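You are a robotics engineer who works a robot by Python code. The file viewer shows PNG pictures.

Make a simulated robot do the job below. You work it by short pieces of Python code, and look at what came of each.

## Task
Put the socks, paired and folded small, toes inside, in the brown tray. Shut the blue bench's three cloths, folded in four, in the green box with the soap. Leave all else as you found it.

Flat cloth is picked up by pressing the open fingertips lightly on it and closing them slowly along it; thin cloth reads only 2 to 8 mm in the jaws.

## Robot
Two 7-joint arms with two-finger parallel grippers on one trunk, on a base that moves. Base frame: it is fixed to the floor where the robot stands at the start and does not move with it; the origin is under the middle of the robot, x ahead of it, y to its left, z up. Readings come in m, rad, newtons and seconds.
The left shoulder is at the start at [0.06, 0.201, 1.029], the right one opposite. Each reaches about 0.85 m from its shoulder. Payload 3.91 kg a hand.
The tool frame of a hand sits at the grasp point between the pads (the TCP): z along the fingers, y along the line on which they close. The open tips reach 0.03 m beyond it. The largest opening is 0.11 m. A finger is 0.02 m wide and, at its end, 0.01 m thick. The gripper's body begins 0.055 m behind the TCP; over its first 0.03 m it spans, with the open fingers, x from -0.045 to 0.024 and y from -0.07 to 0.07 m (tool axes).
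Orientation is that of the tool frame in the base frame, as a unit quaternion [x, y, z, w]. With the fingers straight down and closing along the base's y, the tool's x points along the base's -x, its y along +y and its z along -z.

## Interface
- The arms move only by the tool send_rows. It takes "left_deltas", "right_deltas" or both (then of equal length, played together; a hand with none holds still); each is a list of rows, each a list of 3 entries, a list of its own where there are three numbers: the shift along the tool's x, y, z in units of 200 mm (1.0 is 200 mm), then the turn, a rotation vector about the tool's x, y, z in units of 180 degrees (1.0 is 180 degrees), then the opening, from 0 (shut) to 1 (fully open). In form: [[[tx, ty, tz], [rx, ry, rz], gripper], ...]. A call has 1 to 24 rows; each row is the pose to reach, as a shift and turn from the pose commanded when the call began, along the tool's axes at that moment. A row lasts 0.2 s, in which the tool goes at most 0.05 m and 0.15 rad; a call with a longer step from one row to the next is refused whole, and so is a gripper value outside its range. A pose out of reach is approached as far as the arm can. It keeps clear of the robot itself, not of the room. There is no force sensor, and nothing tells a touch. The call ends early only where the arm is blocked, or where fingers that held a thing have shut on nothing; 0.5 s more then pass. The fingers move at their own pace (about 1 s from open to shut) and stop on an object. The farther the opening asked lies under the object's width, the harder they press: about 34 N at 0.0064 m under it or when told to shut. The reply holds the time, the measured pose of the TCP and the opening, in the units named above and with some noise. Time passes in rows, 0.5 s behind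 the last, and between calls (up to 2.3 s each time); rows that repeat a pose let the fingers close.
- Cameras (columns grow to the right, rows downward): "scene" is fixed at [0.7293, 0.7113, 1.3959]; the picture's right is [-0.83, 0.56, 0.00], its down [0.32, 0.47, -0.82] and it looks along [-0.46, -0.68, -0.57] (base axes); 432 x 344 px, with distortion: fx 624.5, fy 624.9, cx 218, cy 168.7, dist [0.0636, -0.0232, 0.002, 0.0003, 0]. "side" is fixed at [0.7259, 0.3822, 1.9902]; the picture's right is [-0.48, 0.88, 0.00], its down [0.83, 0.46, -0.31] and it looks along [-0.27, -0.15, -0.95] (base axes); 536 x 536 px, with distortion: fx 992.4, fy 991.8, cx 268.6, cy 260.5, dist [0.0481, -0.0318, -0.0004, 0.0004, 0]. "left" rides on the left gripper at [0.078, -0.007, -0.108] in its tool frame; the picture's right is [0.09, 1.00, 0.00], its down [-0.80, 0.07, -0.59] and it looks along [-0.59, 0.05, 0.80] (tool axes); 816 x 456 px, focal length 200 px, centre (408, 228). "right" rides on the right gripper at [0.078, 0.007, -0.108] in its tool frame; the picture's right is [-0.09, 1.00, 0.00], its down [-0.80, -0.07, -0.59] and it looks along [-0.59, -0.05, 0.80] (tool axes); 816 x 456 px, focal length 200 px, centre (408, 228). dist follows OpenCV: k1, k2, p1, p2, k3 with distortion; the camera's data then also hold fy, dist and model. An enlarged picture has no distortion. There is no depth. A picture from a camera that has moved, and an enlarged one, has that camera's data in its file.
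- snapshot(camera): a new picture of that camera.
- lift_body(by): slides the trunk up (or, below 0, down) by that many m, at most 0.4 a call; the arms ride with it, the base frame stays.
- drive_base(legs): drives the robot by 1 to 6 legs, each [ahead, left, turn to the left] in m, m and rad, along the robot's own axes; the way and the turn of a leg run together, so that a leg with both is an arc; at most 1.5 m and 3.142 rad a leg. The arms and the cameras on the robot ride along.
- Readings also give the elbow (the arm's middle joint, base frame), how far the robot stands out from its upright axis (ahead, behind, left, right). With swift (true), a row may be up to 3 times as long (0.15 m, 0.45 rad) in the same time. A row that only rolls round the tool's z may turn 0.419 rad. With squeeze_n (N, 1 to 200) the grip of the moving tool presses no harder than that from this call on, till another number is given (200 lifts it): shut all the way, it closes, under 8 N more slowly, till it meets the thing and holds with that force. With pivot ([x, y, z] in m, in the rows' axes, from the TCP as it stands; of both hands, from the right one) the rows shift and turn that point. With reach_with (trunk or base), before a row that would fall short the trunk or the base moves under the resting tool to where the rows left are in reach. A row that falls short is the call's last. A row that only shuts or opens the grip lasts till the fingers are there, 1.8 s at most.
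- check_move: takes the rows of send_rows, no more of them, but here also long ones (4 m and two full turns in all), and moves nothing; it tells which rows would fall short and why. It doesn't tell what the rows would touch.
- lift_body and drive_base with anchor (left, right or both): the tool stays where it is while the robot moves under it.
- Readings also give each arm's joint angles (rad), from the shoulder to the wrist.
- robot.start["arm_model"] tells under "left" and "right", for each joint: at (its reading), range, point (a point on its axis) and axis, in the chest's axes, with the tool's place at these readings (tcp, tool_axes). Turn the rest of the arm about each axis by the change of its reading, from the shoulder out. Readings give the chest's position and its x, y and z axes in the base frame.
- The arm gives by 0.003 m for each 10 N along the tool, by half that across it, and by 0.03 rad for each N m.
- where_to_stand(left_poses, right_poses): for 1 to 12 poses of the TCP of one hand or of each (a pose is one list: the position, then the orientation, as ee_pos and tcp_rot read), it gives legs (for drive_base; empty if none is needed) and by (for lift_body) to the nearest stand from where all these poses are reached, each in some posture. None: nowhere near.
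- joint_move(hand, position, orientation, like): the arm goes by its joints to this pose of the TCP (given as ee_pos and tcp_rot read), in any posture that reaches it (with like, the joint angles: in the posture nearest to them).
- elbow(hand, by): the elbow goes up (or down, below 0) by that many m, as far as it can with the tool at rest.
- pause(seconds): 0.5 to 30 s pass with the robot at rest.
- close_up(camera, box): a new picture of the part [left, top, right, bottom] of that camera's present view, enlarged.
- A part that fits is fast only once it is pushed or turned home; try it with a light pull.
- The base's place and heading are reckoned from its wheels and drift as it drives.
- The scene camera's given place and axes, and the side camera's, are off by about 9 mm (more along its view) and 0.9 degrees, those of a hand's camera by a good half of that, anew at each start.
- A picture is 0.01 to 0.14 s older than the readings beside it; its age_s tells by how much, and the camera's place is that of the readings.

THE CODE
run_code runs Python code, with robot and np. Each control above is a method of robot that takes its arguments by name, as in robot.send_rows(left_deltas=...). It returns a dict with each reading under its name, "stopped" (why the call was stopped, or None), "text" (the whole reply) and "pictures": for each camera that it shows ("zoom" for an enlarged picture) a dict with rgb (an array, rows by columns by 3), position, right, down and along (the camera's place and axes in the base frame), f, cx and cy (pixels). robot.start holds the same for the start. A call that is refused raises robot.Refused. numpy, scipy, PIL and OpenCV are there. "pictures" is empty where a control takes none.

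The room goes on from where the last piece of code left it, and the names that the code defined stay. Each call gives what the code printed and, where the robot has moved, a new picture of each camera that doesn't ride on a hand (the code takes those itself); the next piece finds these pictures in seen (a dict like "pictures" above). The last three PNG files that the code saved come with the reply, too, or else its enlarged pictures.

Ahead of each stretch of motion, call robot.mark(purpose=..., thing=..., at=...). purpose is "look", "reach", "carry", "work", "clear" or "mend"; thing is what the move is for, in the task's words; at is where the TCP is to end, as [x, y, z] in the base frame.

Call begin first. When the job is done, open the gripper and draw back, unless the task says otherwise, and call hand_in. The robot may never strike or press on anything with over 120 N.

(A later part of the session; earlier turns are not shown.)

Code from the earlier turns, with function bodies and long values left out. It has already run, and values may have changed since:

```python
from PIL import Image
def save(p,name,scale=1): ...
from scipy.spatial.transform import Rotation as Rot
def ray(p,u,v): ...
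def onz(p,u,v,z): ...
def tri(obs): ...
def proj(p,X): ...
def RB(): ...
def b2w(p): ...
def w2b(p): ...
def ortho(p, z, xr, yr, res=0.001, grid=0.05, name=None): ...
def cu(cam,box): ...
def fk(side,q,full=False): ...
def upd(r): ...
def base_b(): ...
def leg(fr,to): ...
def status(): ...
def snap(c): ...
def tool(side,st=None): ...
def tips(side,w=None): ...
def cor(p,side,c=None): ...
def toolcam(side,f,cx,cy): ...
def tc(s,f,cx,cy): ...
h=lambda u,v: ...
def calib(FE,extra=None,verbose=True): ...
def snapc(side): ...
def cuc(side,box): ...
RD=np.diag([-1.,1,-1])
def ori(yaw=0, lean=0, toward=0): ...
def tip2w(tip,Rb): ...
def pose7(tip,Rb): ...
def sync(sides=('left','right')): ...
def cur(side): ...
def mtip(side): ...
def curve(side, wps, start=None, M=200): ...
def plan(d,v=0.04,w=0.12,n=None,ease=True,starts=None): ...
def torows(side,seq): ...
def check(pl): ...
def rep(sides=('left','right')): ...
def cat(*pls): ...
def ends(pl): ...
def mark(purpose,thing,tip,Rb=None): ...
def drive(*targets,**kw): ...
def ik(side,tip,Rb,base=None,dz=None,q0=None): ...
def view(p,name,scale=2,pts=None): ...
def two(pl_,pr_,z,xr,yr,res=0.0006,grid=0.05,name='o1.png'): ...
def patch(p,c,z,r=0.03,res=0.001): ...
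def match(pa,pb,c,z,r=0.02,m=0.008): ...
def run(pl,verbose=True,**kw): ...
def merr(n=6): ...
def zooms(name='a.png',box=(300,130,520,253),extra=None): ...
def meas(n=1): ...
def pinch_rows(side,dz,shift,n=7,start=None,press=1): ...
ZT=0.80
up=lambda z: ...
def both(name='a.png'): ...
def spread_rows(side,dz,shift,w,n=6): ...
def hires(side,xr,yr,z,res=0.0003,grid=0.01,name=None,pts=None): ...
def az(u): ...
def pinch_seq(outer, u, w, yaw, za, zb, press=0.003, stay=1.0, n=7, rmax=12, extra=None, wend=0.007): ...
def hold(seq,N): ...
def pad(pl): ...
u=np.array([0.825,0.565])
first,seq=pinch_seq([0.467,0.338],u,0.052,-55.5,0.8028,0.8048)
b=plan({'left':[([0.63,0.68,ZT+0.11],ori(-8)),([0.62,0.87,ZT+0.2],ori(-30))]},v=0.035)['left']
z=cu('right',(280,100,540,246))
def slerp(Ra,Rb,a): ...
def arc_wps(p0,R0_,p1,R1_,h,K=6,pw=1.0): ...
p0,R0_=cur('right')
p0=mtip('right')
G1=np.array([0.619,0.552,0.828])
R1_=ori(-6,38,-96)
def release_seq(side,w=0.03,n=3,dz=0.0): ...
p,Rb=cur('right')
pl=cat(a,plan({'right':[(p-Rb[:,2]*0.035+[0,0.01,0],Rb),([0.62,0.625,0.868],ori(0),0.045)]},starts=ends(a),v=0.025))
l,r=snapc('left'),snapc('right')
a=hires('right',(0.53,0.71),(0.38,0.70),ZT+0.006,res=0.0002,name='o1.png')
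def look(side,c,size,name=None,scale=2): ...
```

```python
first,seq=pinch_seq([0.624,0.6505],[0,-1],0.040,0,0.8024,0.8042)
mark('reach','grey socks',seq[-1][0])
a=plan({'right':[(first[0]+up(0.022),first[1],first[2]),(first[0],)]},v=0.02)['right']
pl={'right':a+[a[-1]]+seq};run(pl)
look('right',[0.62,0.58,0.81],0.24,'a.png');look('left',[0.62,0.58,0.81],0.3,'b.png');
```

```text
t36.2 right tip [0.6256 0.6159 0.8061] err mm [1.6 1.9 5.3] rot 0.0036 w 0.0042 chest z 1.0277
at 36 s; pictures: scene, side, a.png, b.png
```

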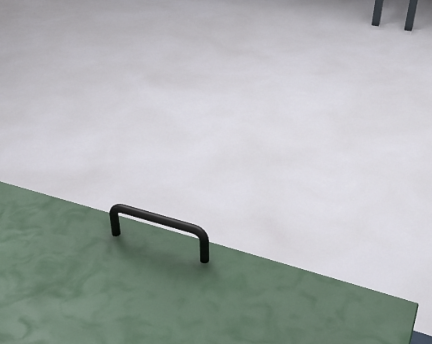

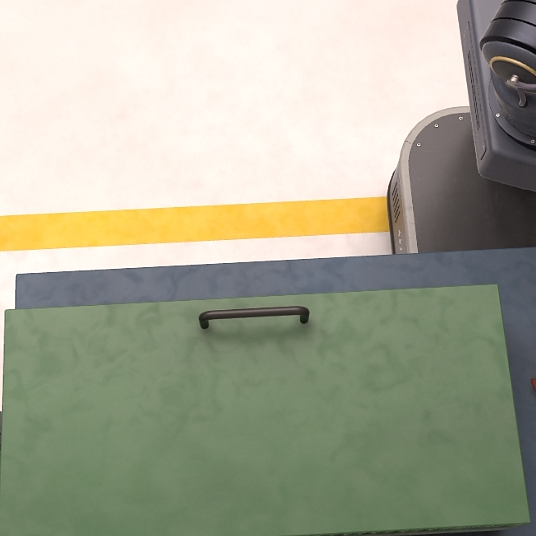

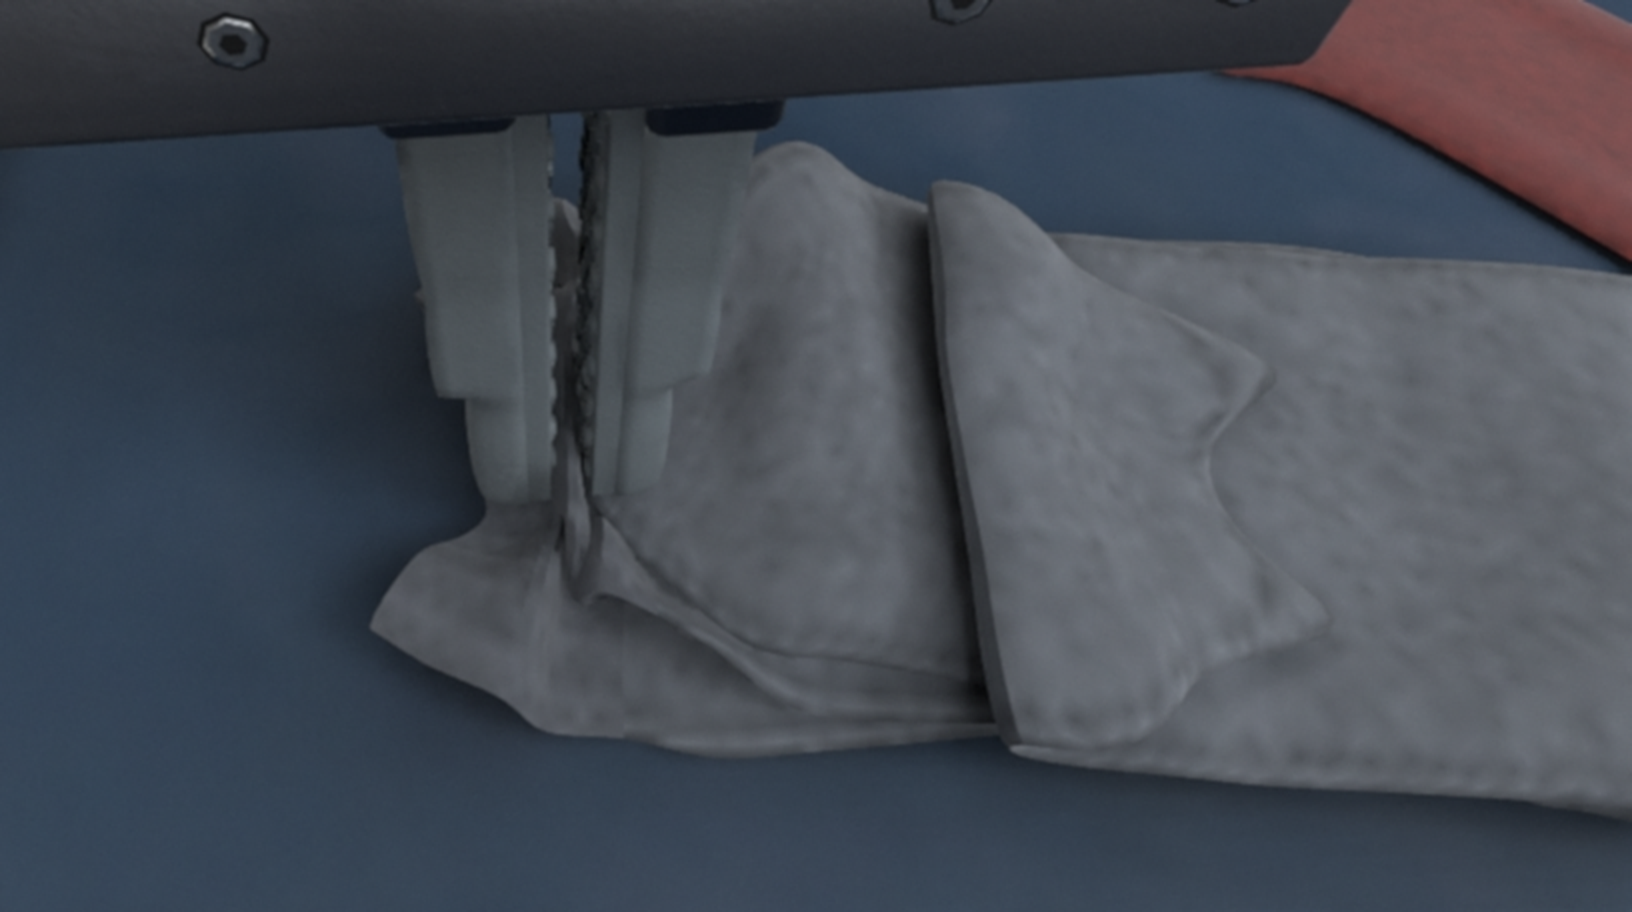

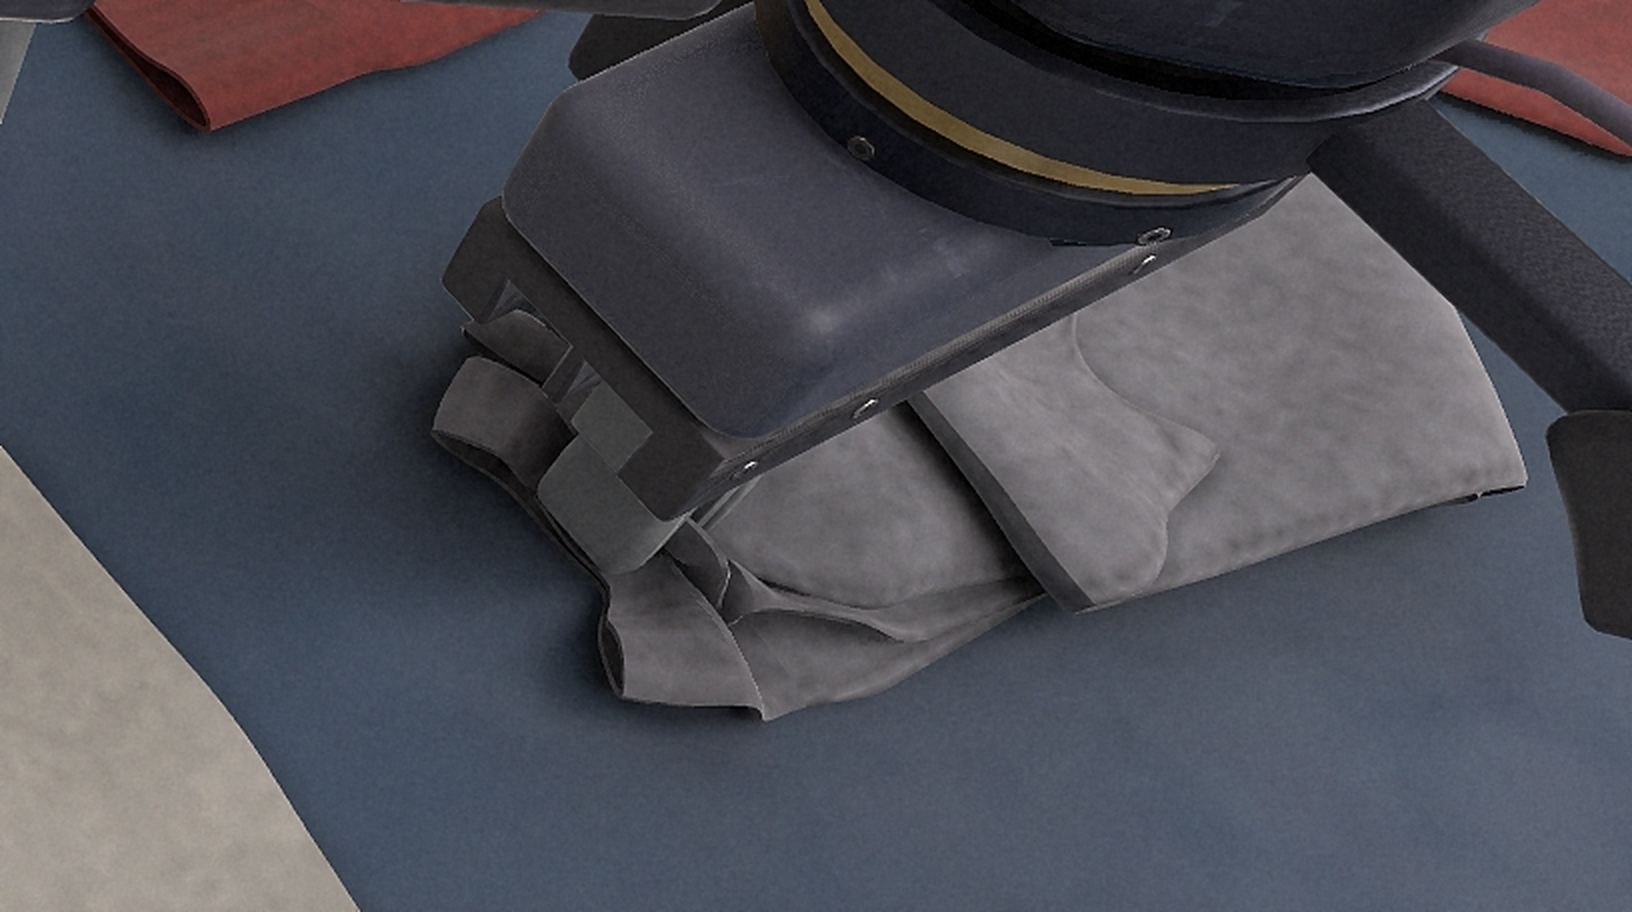

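```python
p0=mtip('right');R0_=cur('right')[1]
G2=np.array([0.617,0.478,0.832]);R2_=ori(-6,38,84)
W=arc_wps(p0,R0_,G2,R2_,0.048)
mark('work','grey socks',G2,R2_)
run(plan({'right':W[:3]},v=0.02,w=0.09))
look('right',[0.62,0.56,0.83],0.26,'a.png');look('left',[0.62,0.56,0.83],0.3,'b.png');
```

```text
t38.0 right tip [0.6222 0.5464 0.8679] err mm [ 0.9 -0.5  0.9] rot 0.0058 w 0.004 chest z 1.0276
at 38 s; pictures: scene, side, a.png, b.png
```

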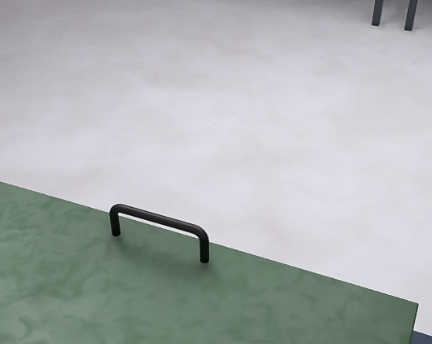

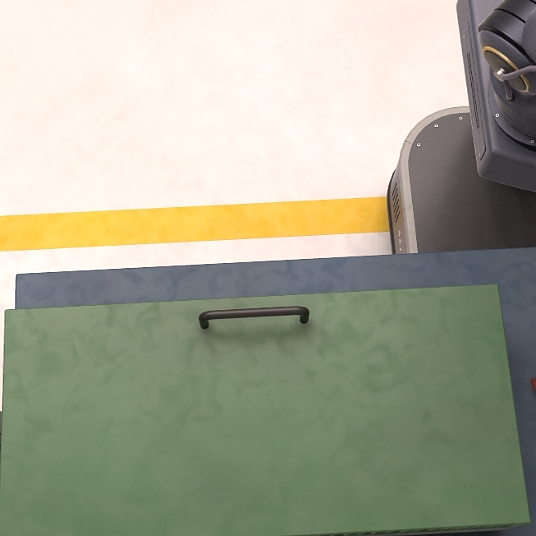

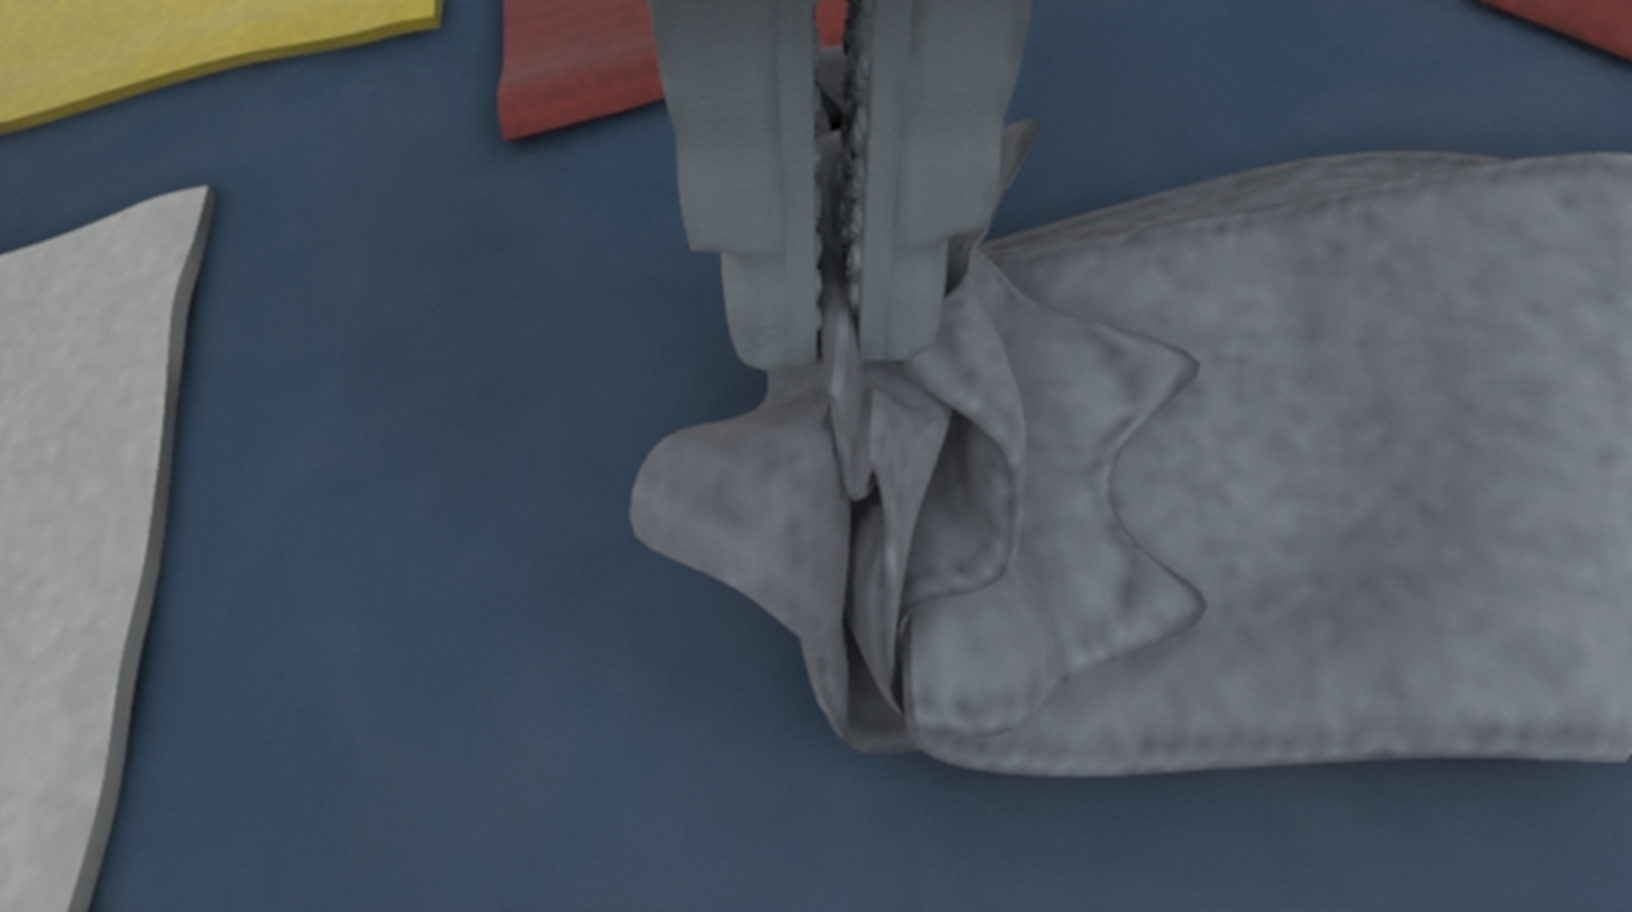

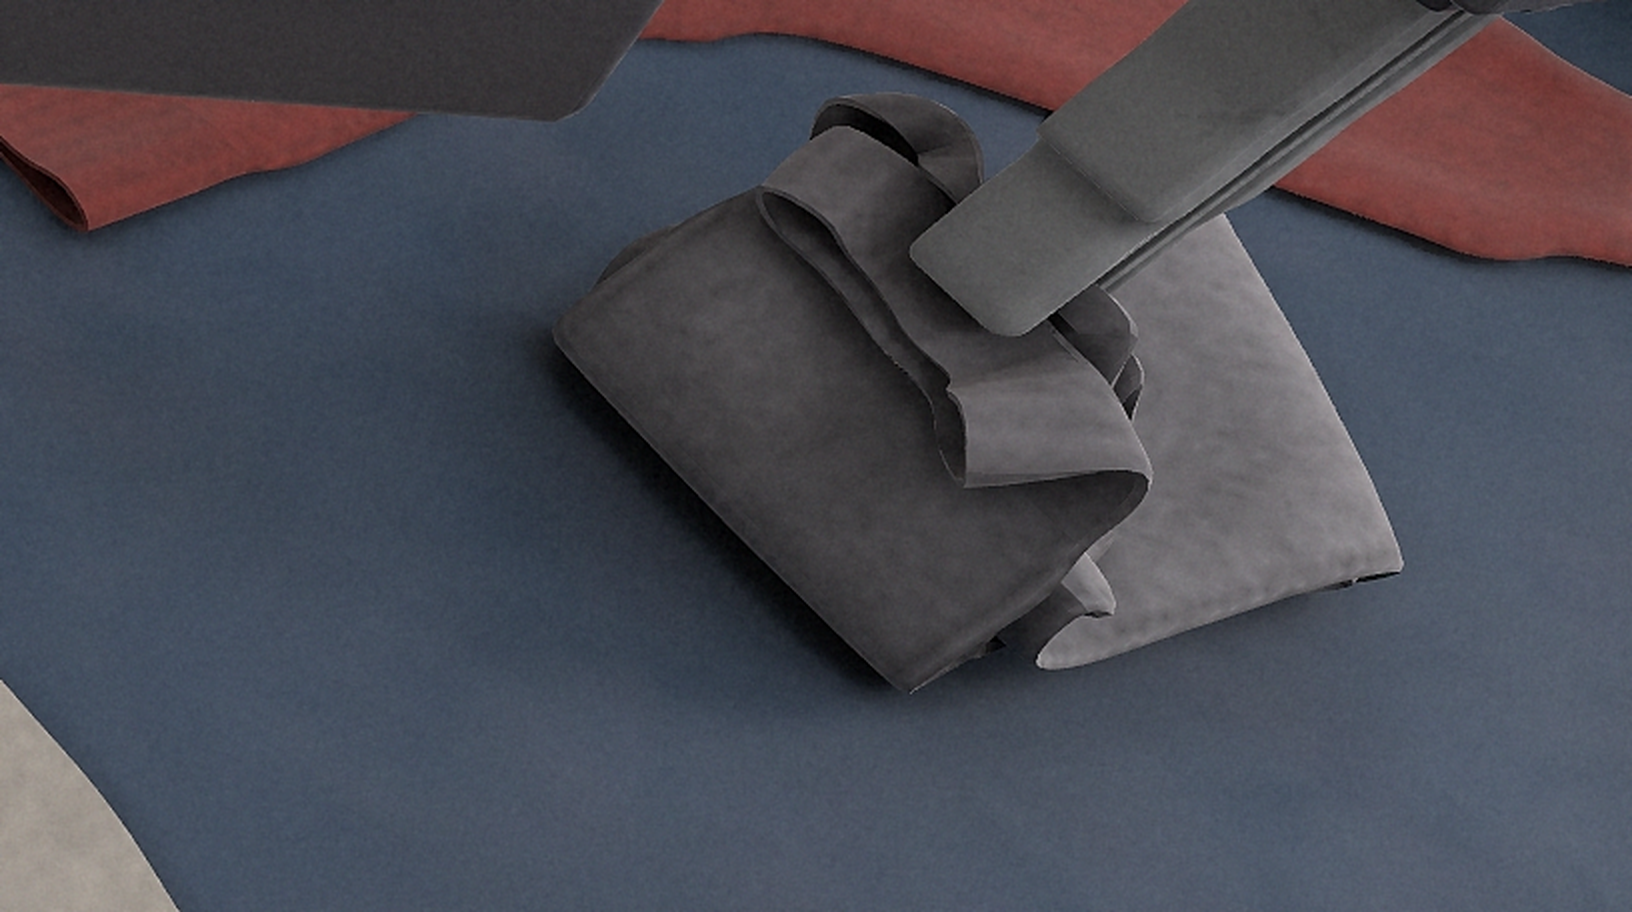

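```python
G2=np.array([0.615,0.470,0.830])
pl=plan({'right':[W[3],(W[4][0]+[0,-0.005,0],W[4][1]),(G2,R2_)]},v=0.02,w=0.09)
run(pl)
mark('clear','grey socks',[0.615,0.47,0.885])
a={'right':release_seq('right',0.026,3)}
pl=cat(a,plan({'right':[(G2-R2_[:,2]*0.03+[0,-0.012,0],R2_),([0.61,0.46,0.885],ori(-6,10,84),0.045)]},starts=ends(a),v=0.025))
run(pl)
hires('right',(0.53,0.71),(0.36,0.62),ZT+0.012,res=0.0002,name='o1.png')
look('right',[0.62,0.49,0.81],0.3,'a.png');look('left',[0.62,0.49,0.81],0.3,'b.png');
```

```text
t39.9 right tip [0.6159 0.4695 0.8303] err mm [ 0.9 -0.5  0.3] rot 0.0044 w 0.0036 chest z 1.0277
 t42.9 right tip [0.6112 0.4592 0.8854] err mm [ 1.2 -0.8  0.4] rot 0.0051 w 0.0436 chest z 1.0276
at 43 s; pictures: scene, side, o1.png, a.png, b.png
```

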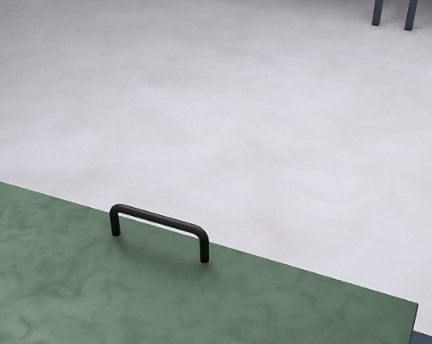

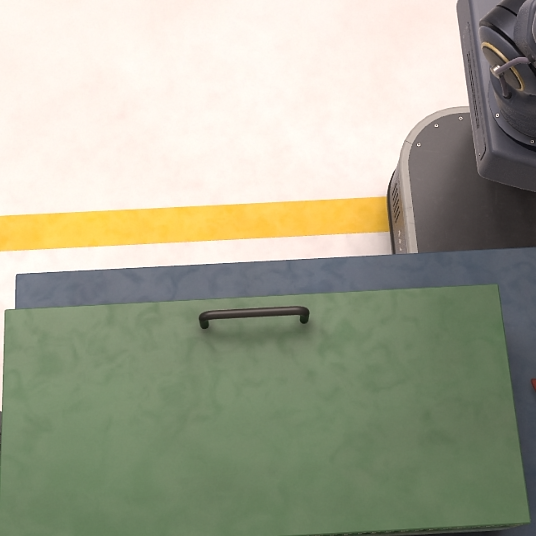

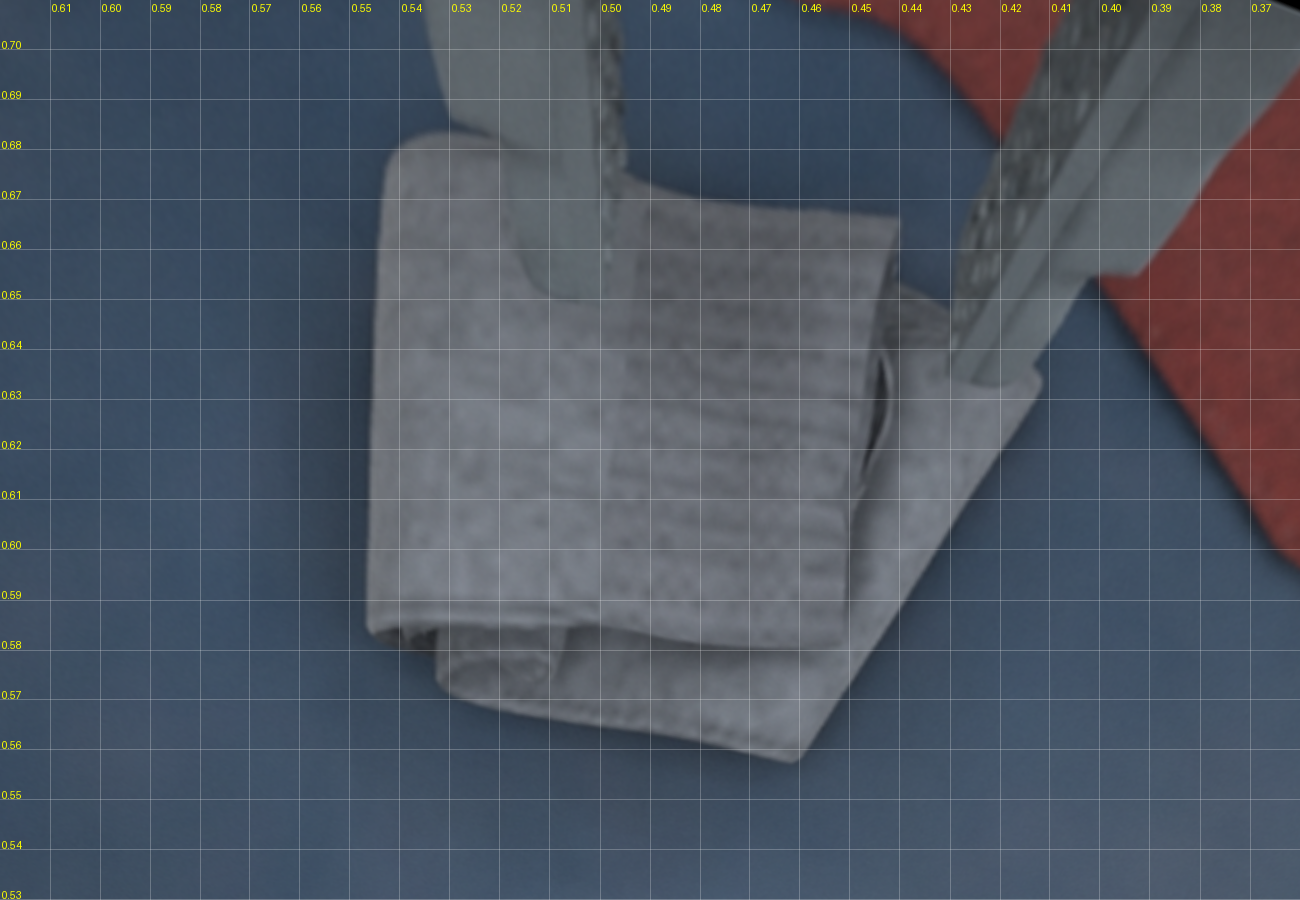

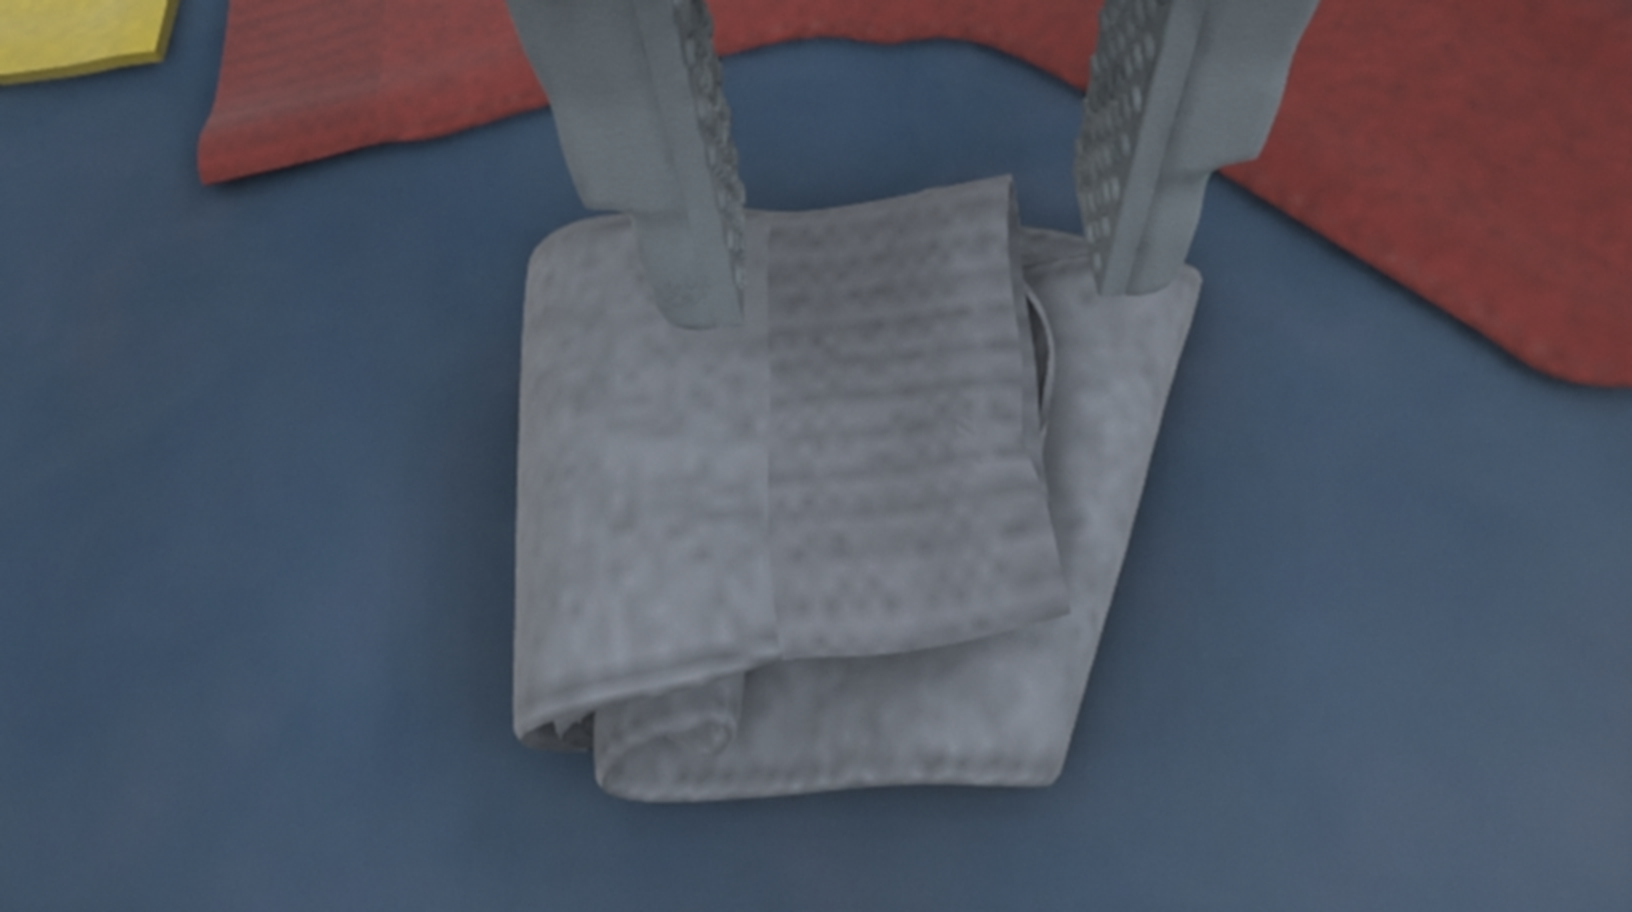

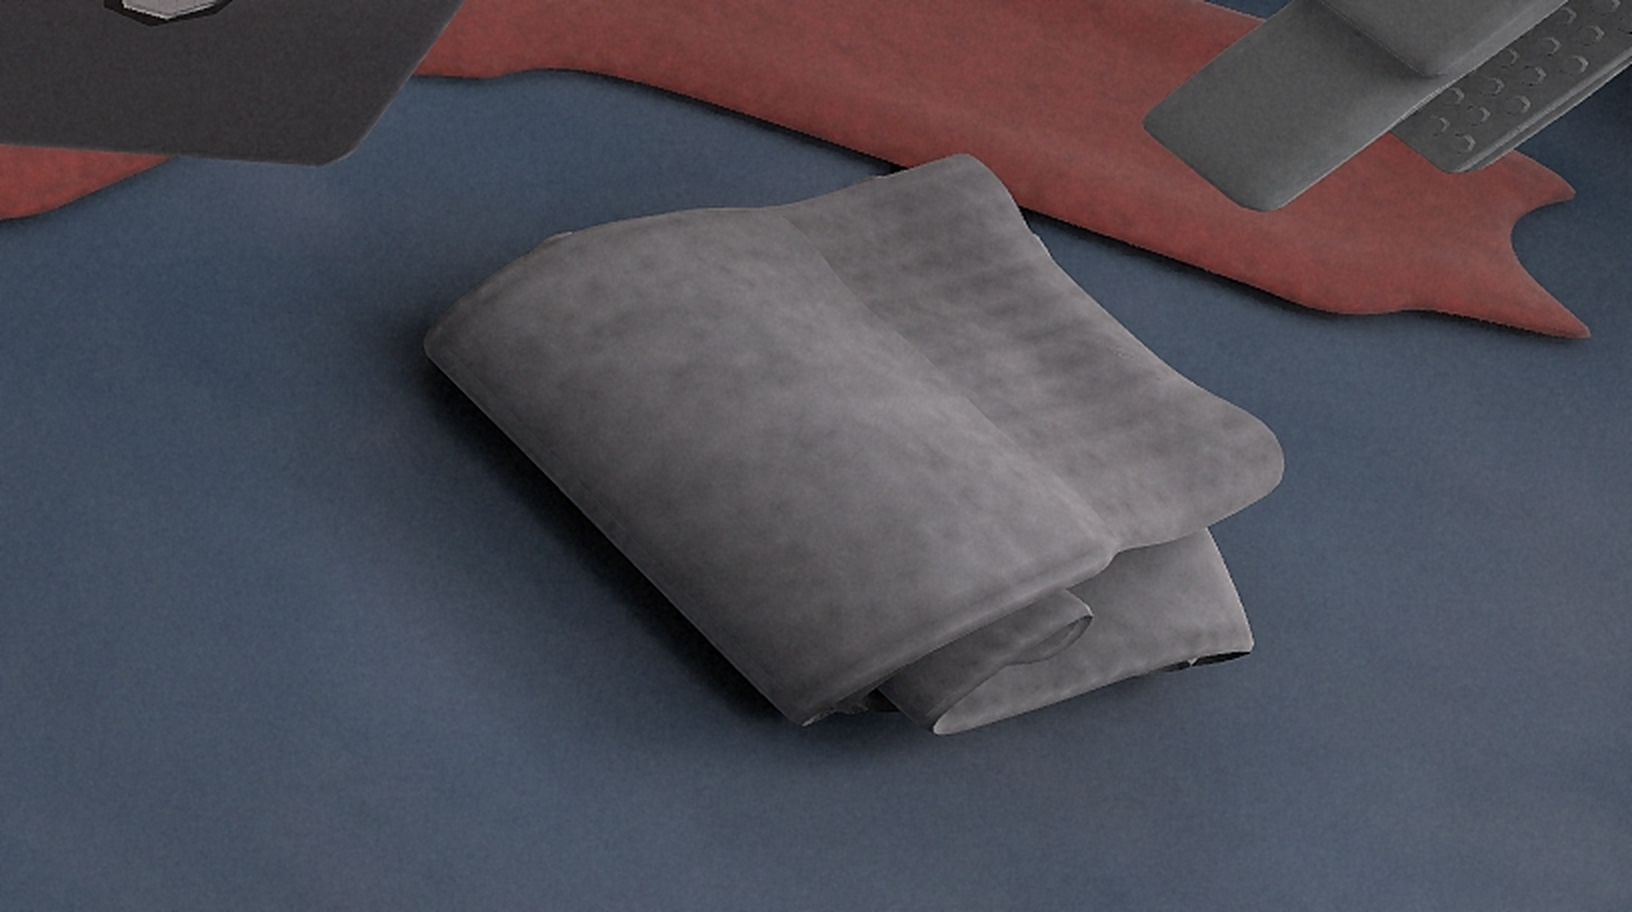

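```python
first,seq=pinch_seq([0.622,0.555],[0,-1],0.056,0,0.8005,0.8155,press=0.003,rmax=28,wend=0.022)
print([ (s[0].round(4),round(s[2],3)) for s in [first]+seq])
mark('reach','grey socks',seq[-1][0])
a=plan({'right':[(first[0]+up(0.045),first[1],first[2]),(first[0],)]},v=0.025)['right']
pl={'right':a+[a[-1]]};run(pl)
look('right',[0.62,0.51,0.81],0.24,'a.png');look('left',[0.62,0.51,0.81],0.3,'b.png');
```

```text
[(array([0.622 , 0.527 , 0.8061]), 0.056), (array([0.622 , 0.527 , 0.8061]), 0.048), (array([0.622 , 0.523 , 0.8062]), 0.04), (array([0.622 , 0.519 , 0.8065]), 0.032), (array([0.622 , 0.515 , 0.8068]), 0.024), (array([0.622 , 0.511 , 0.8073]), 0.016), (array([0.622 , 0.51  , 0.8074]), 0), (array([0.622 , 0.51  , 0.8074]), 0), (array([0.622 , 0.51  , 0.8074]), 0), (array([0.622 , 0.51  , 0.8074]), 0)]
 t44.6 right tip [0.6229 0.5266 0.809 ] err mm [ 0.9 -0.4  2.9] rot 0.0079 w 0.0558 chest z 1.0278
at 45 s; pictures: scene, side, a.png, b.png
```

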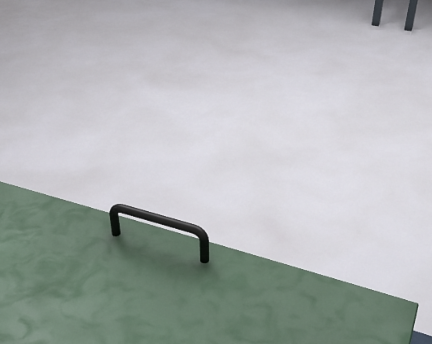

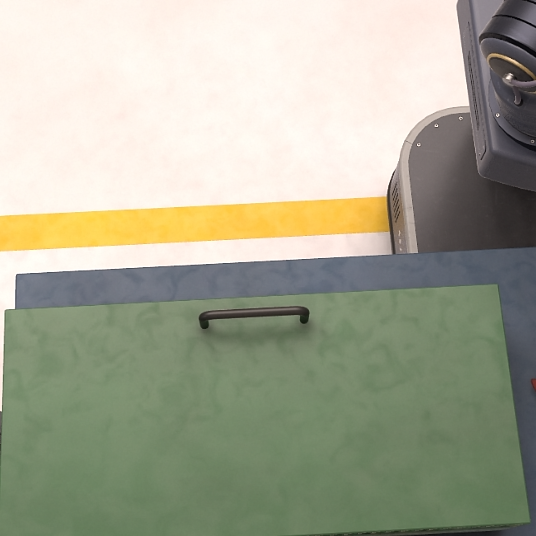

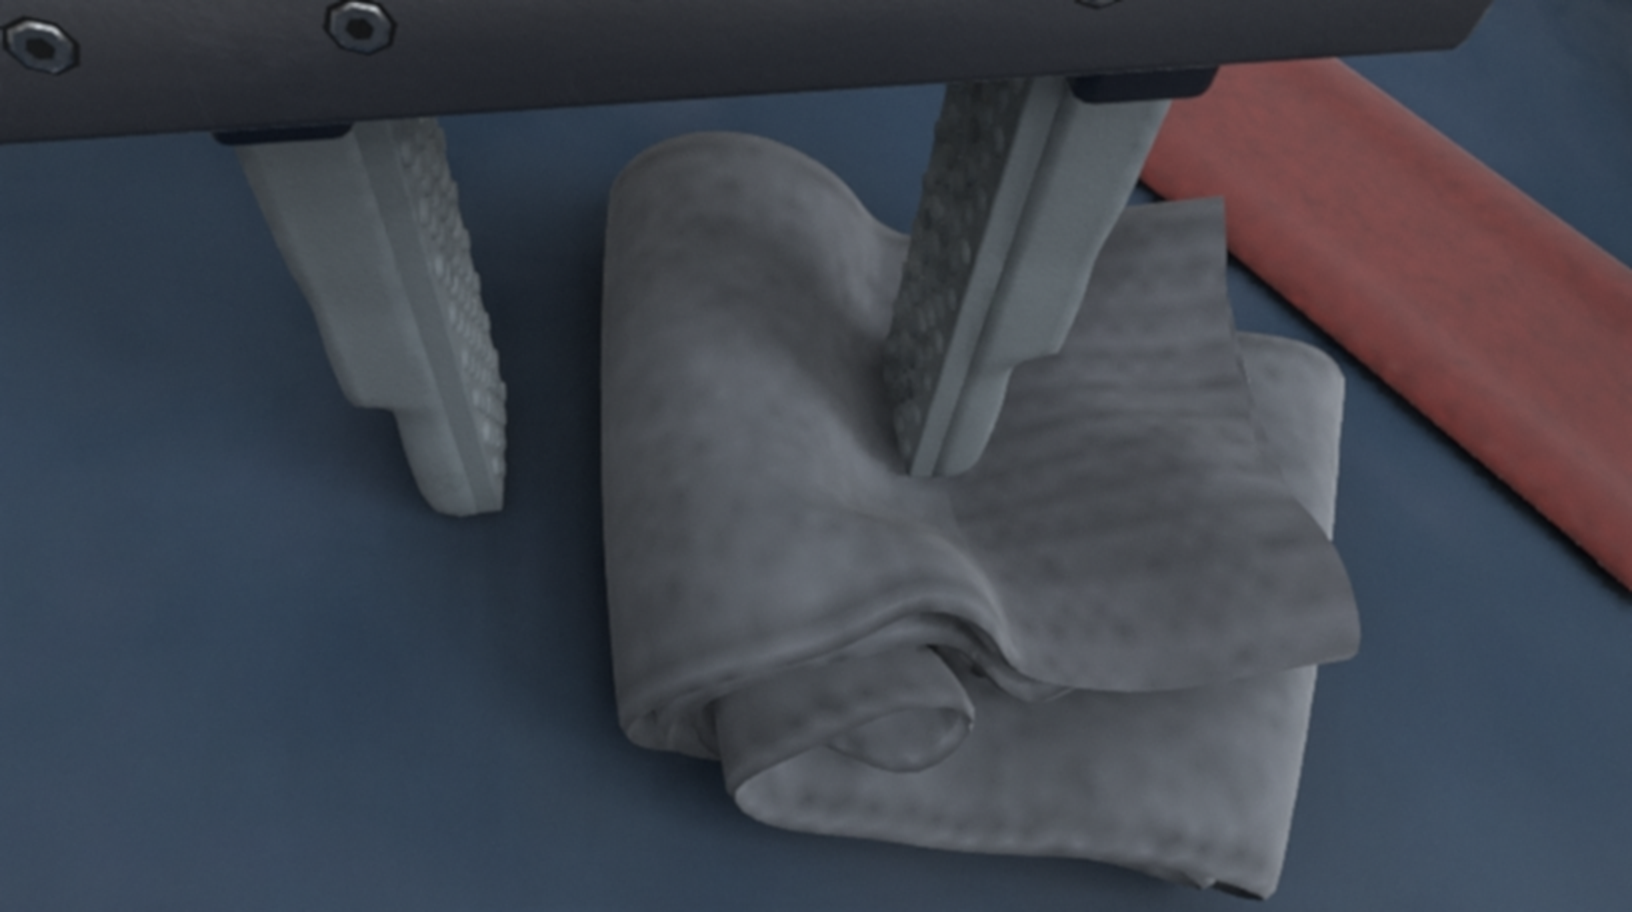

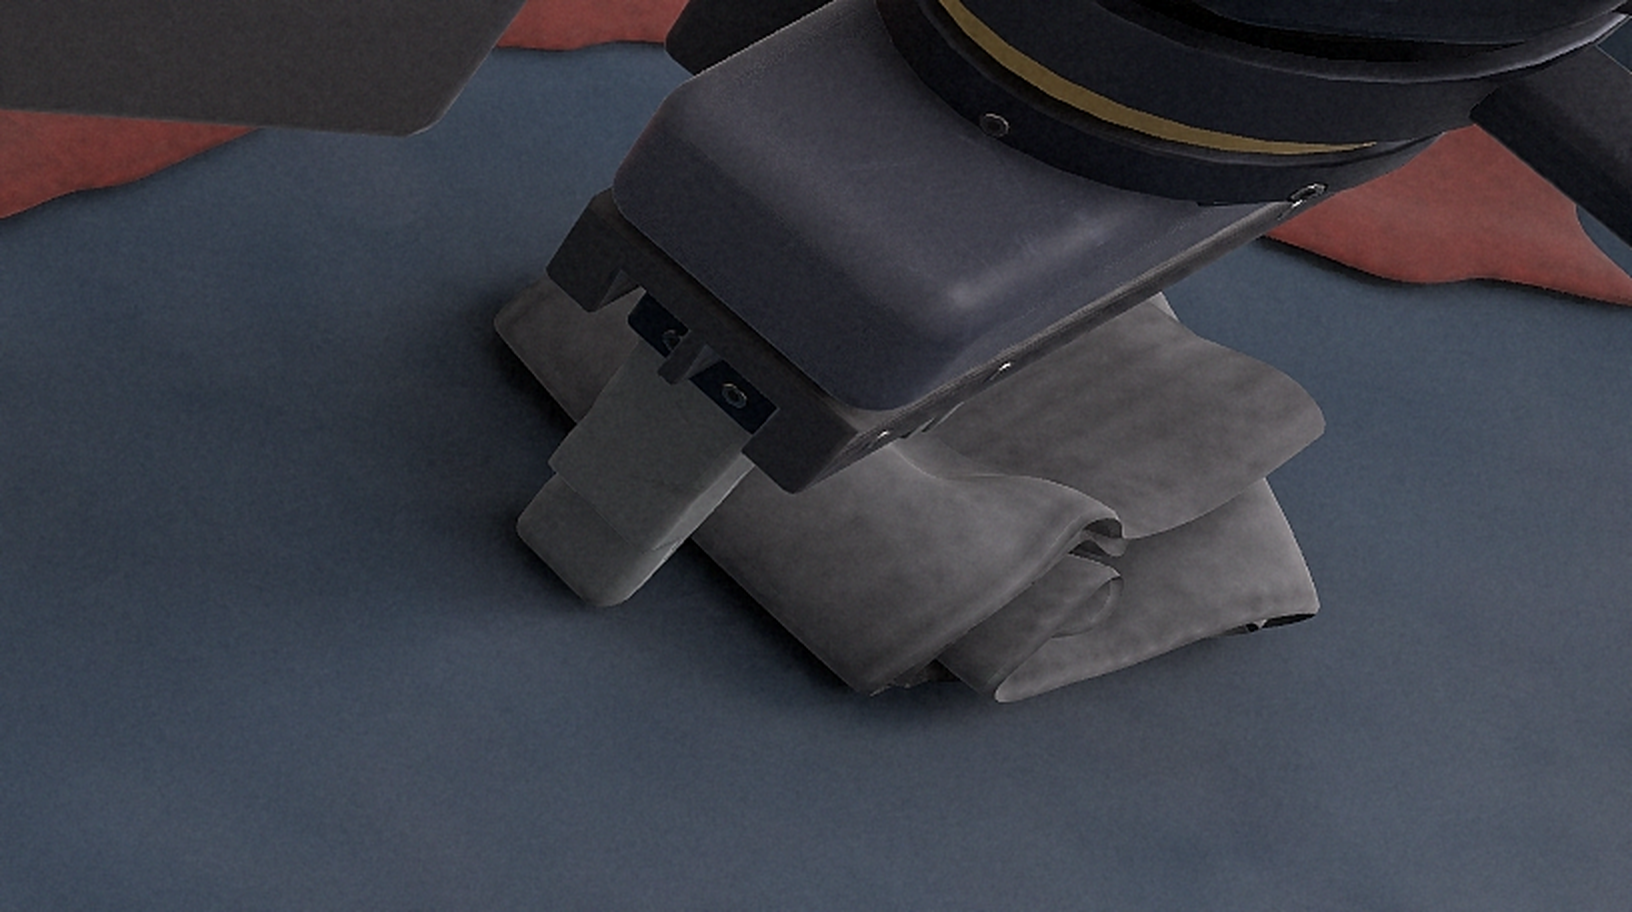

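```python
run({'right':seq+[seq[-1]]},squeeze_n=15)
look('right',[0.62,0.50,0.81],0.24,'a.png')
p,Rb=cur('right')
mark('carry','grey socks',[0.975,-0.08,0.82])
run(plan({'right':[(p+[0,-0.008,0.045],Rb)]},v=0.02))
look('right',[0.62,0.50,0.83],0.26,'b.png');look('left',[0.62,0.50,0.83],0.3,'c.png');
```

```text
t47.7 right tip [0.6232 0.5097 0.8106] err mm [ 1.2 -0.3  3.2] rot 0.0048 w 0.0188 chest z 1.0277
 t48.7 right tip [0.6222 0.5012 0.8523] err mm [ 0.2 -0.8 -0.1] rot 0.0022 w 0.0154 chest z 1.0276
at 49 s; pictures: scene, side, a.png, b.png, c.png
```

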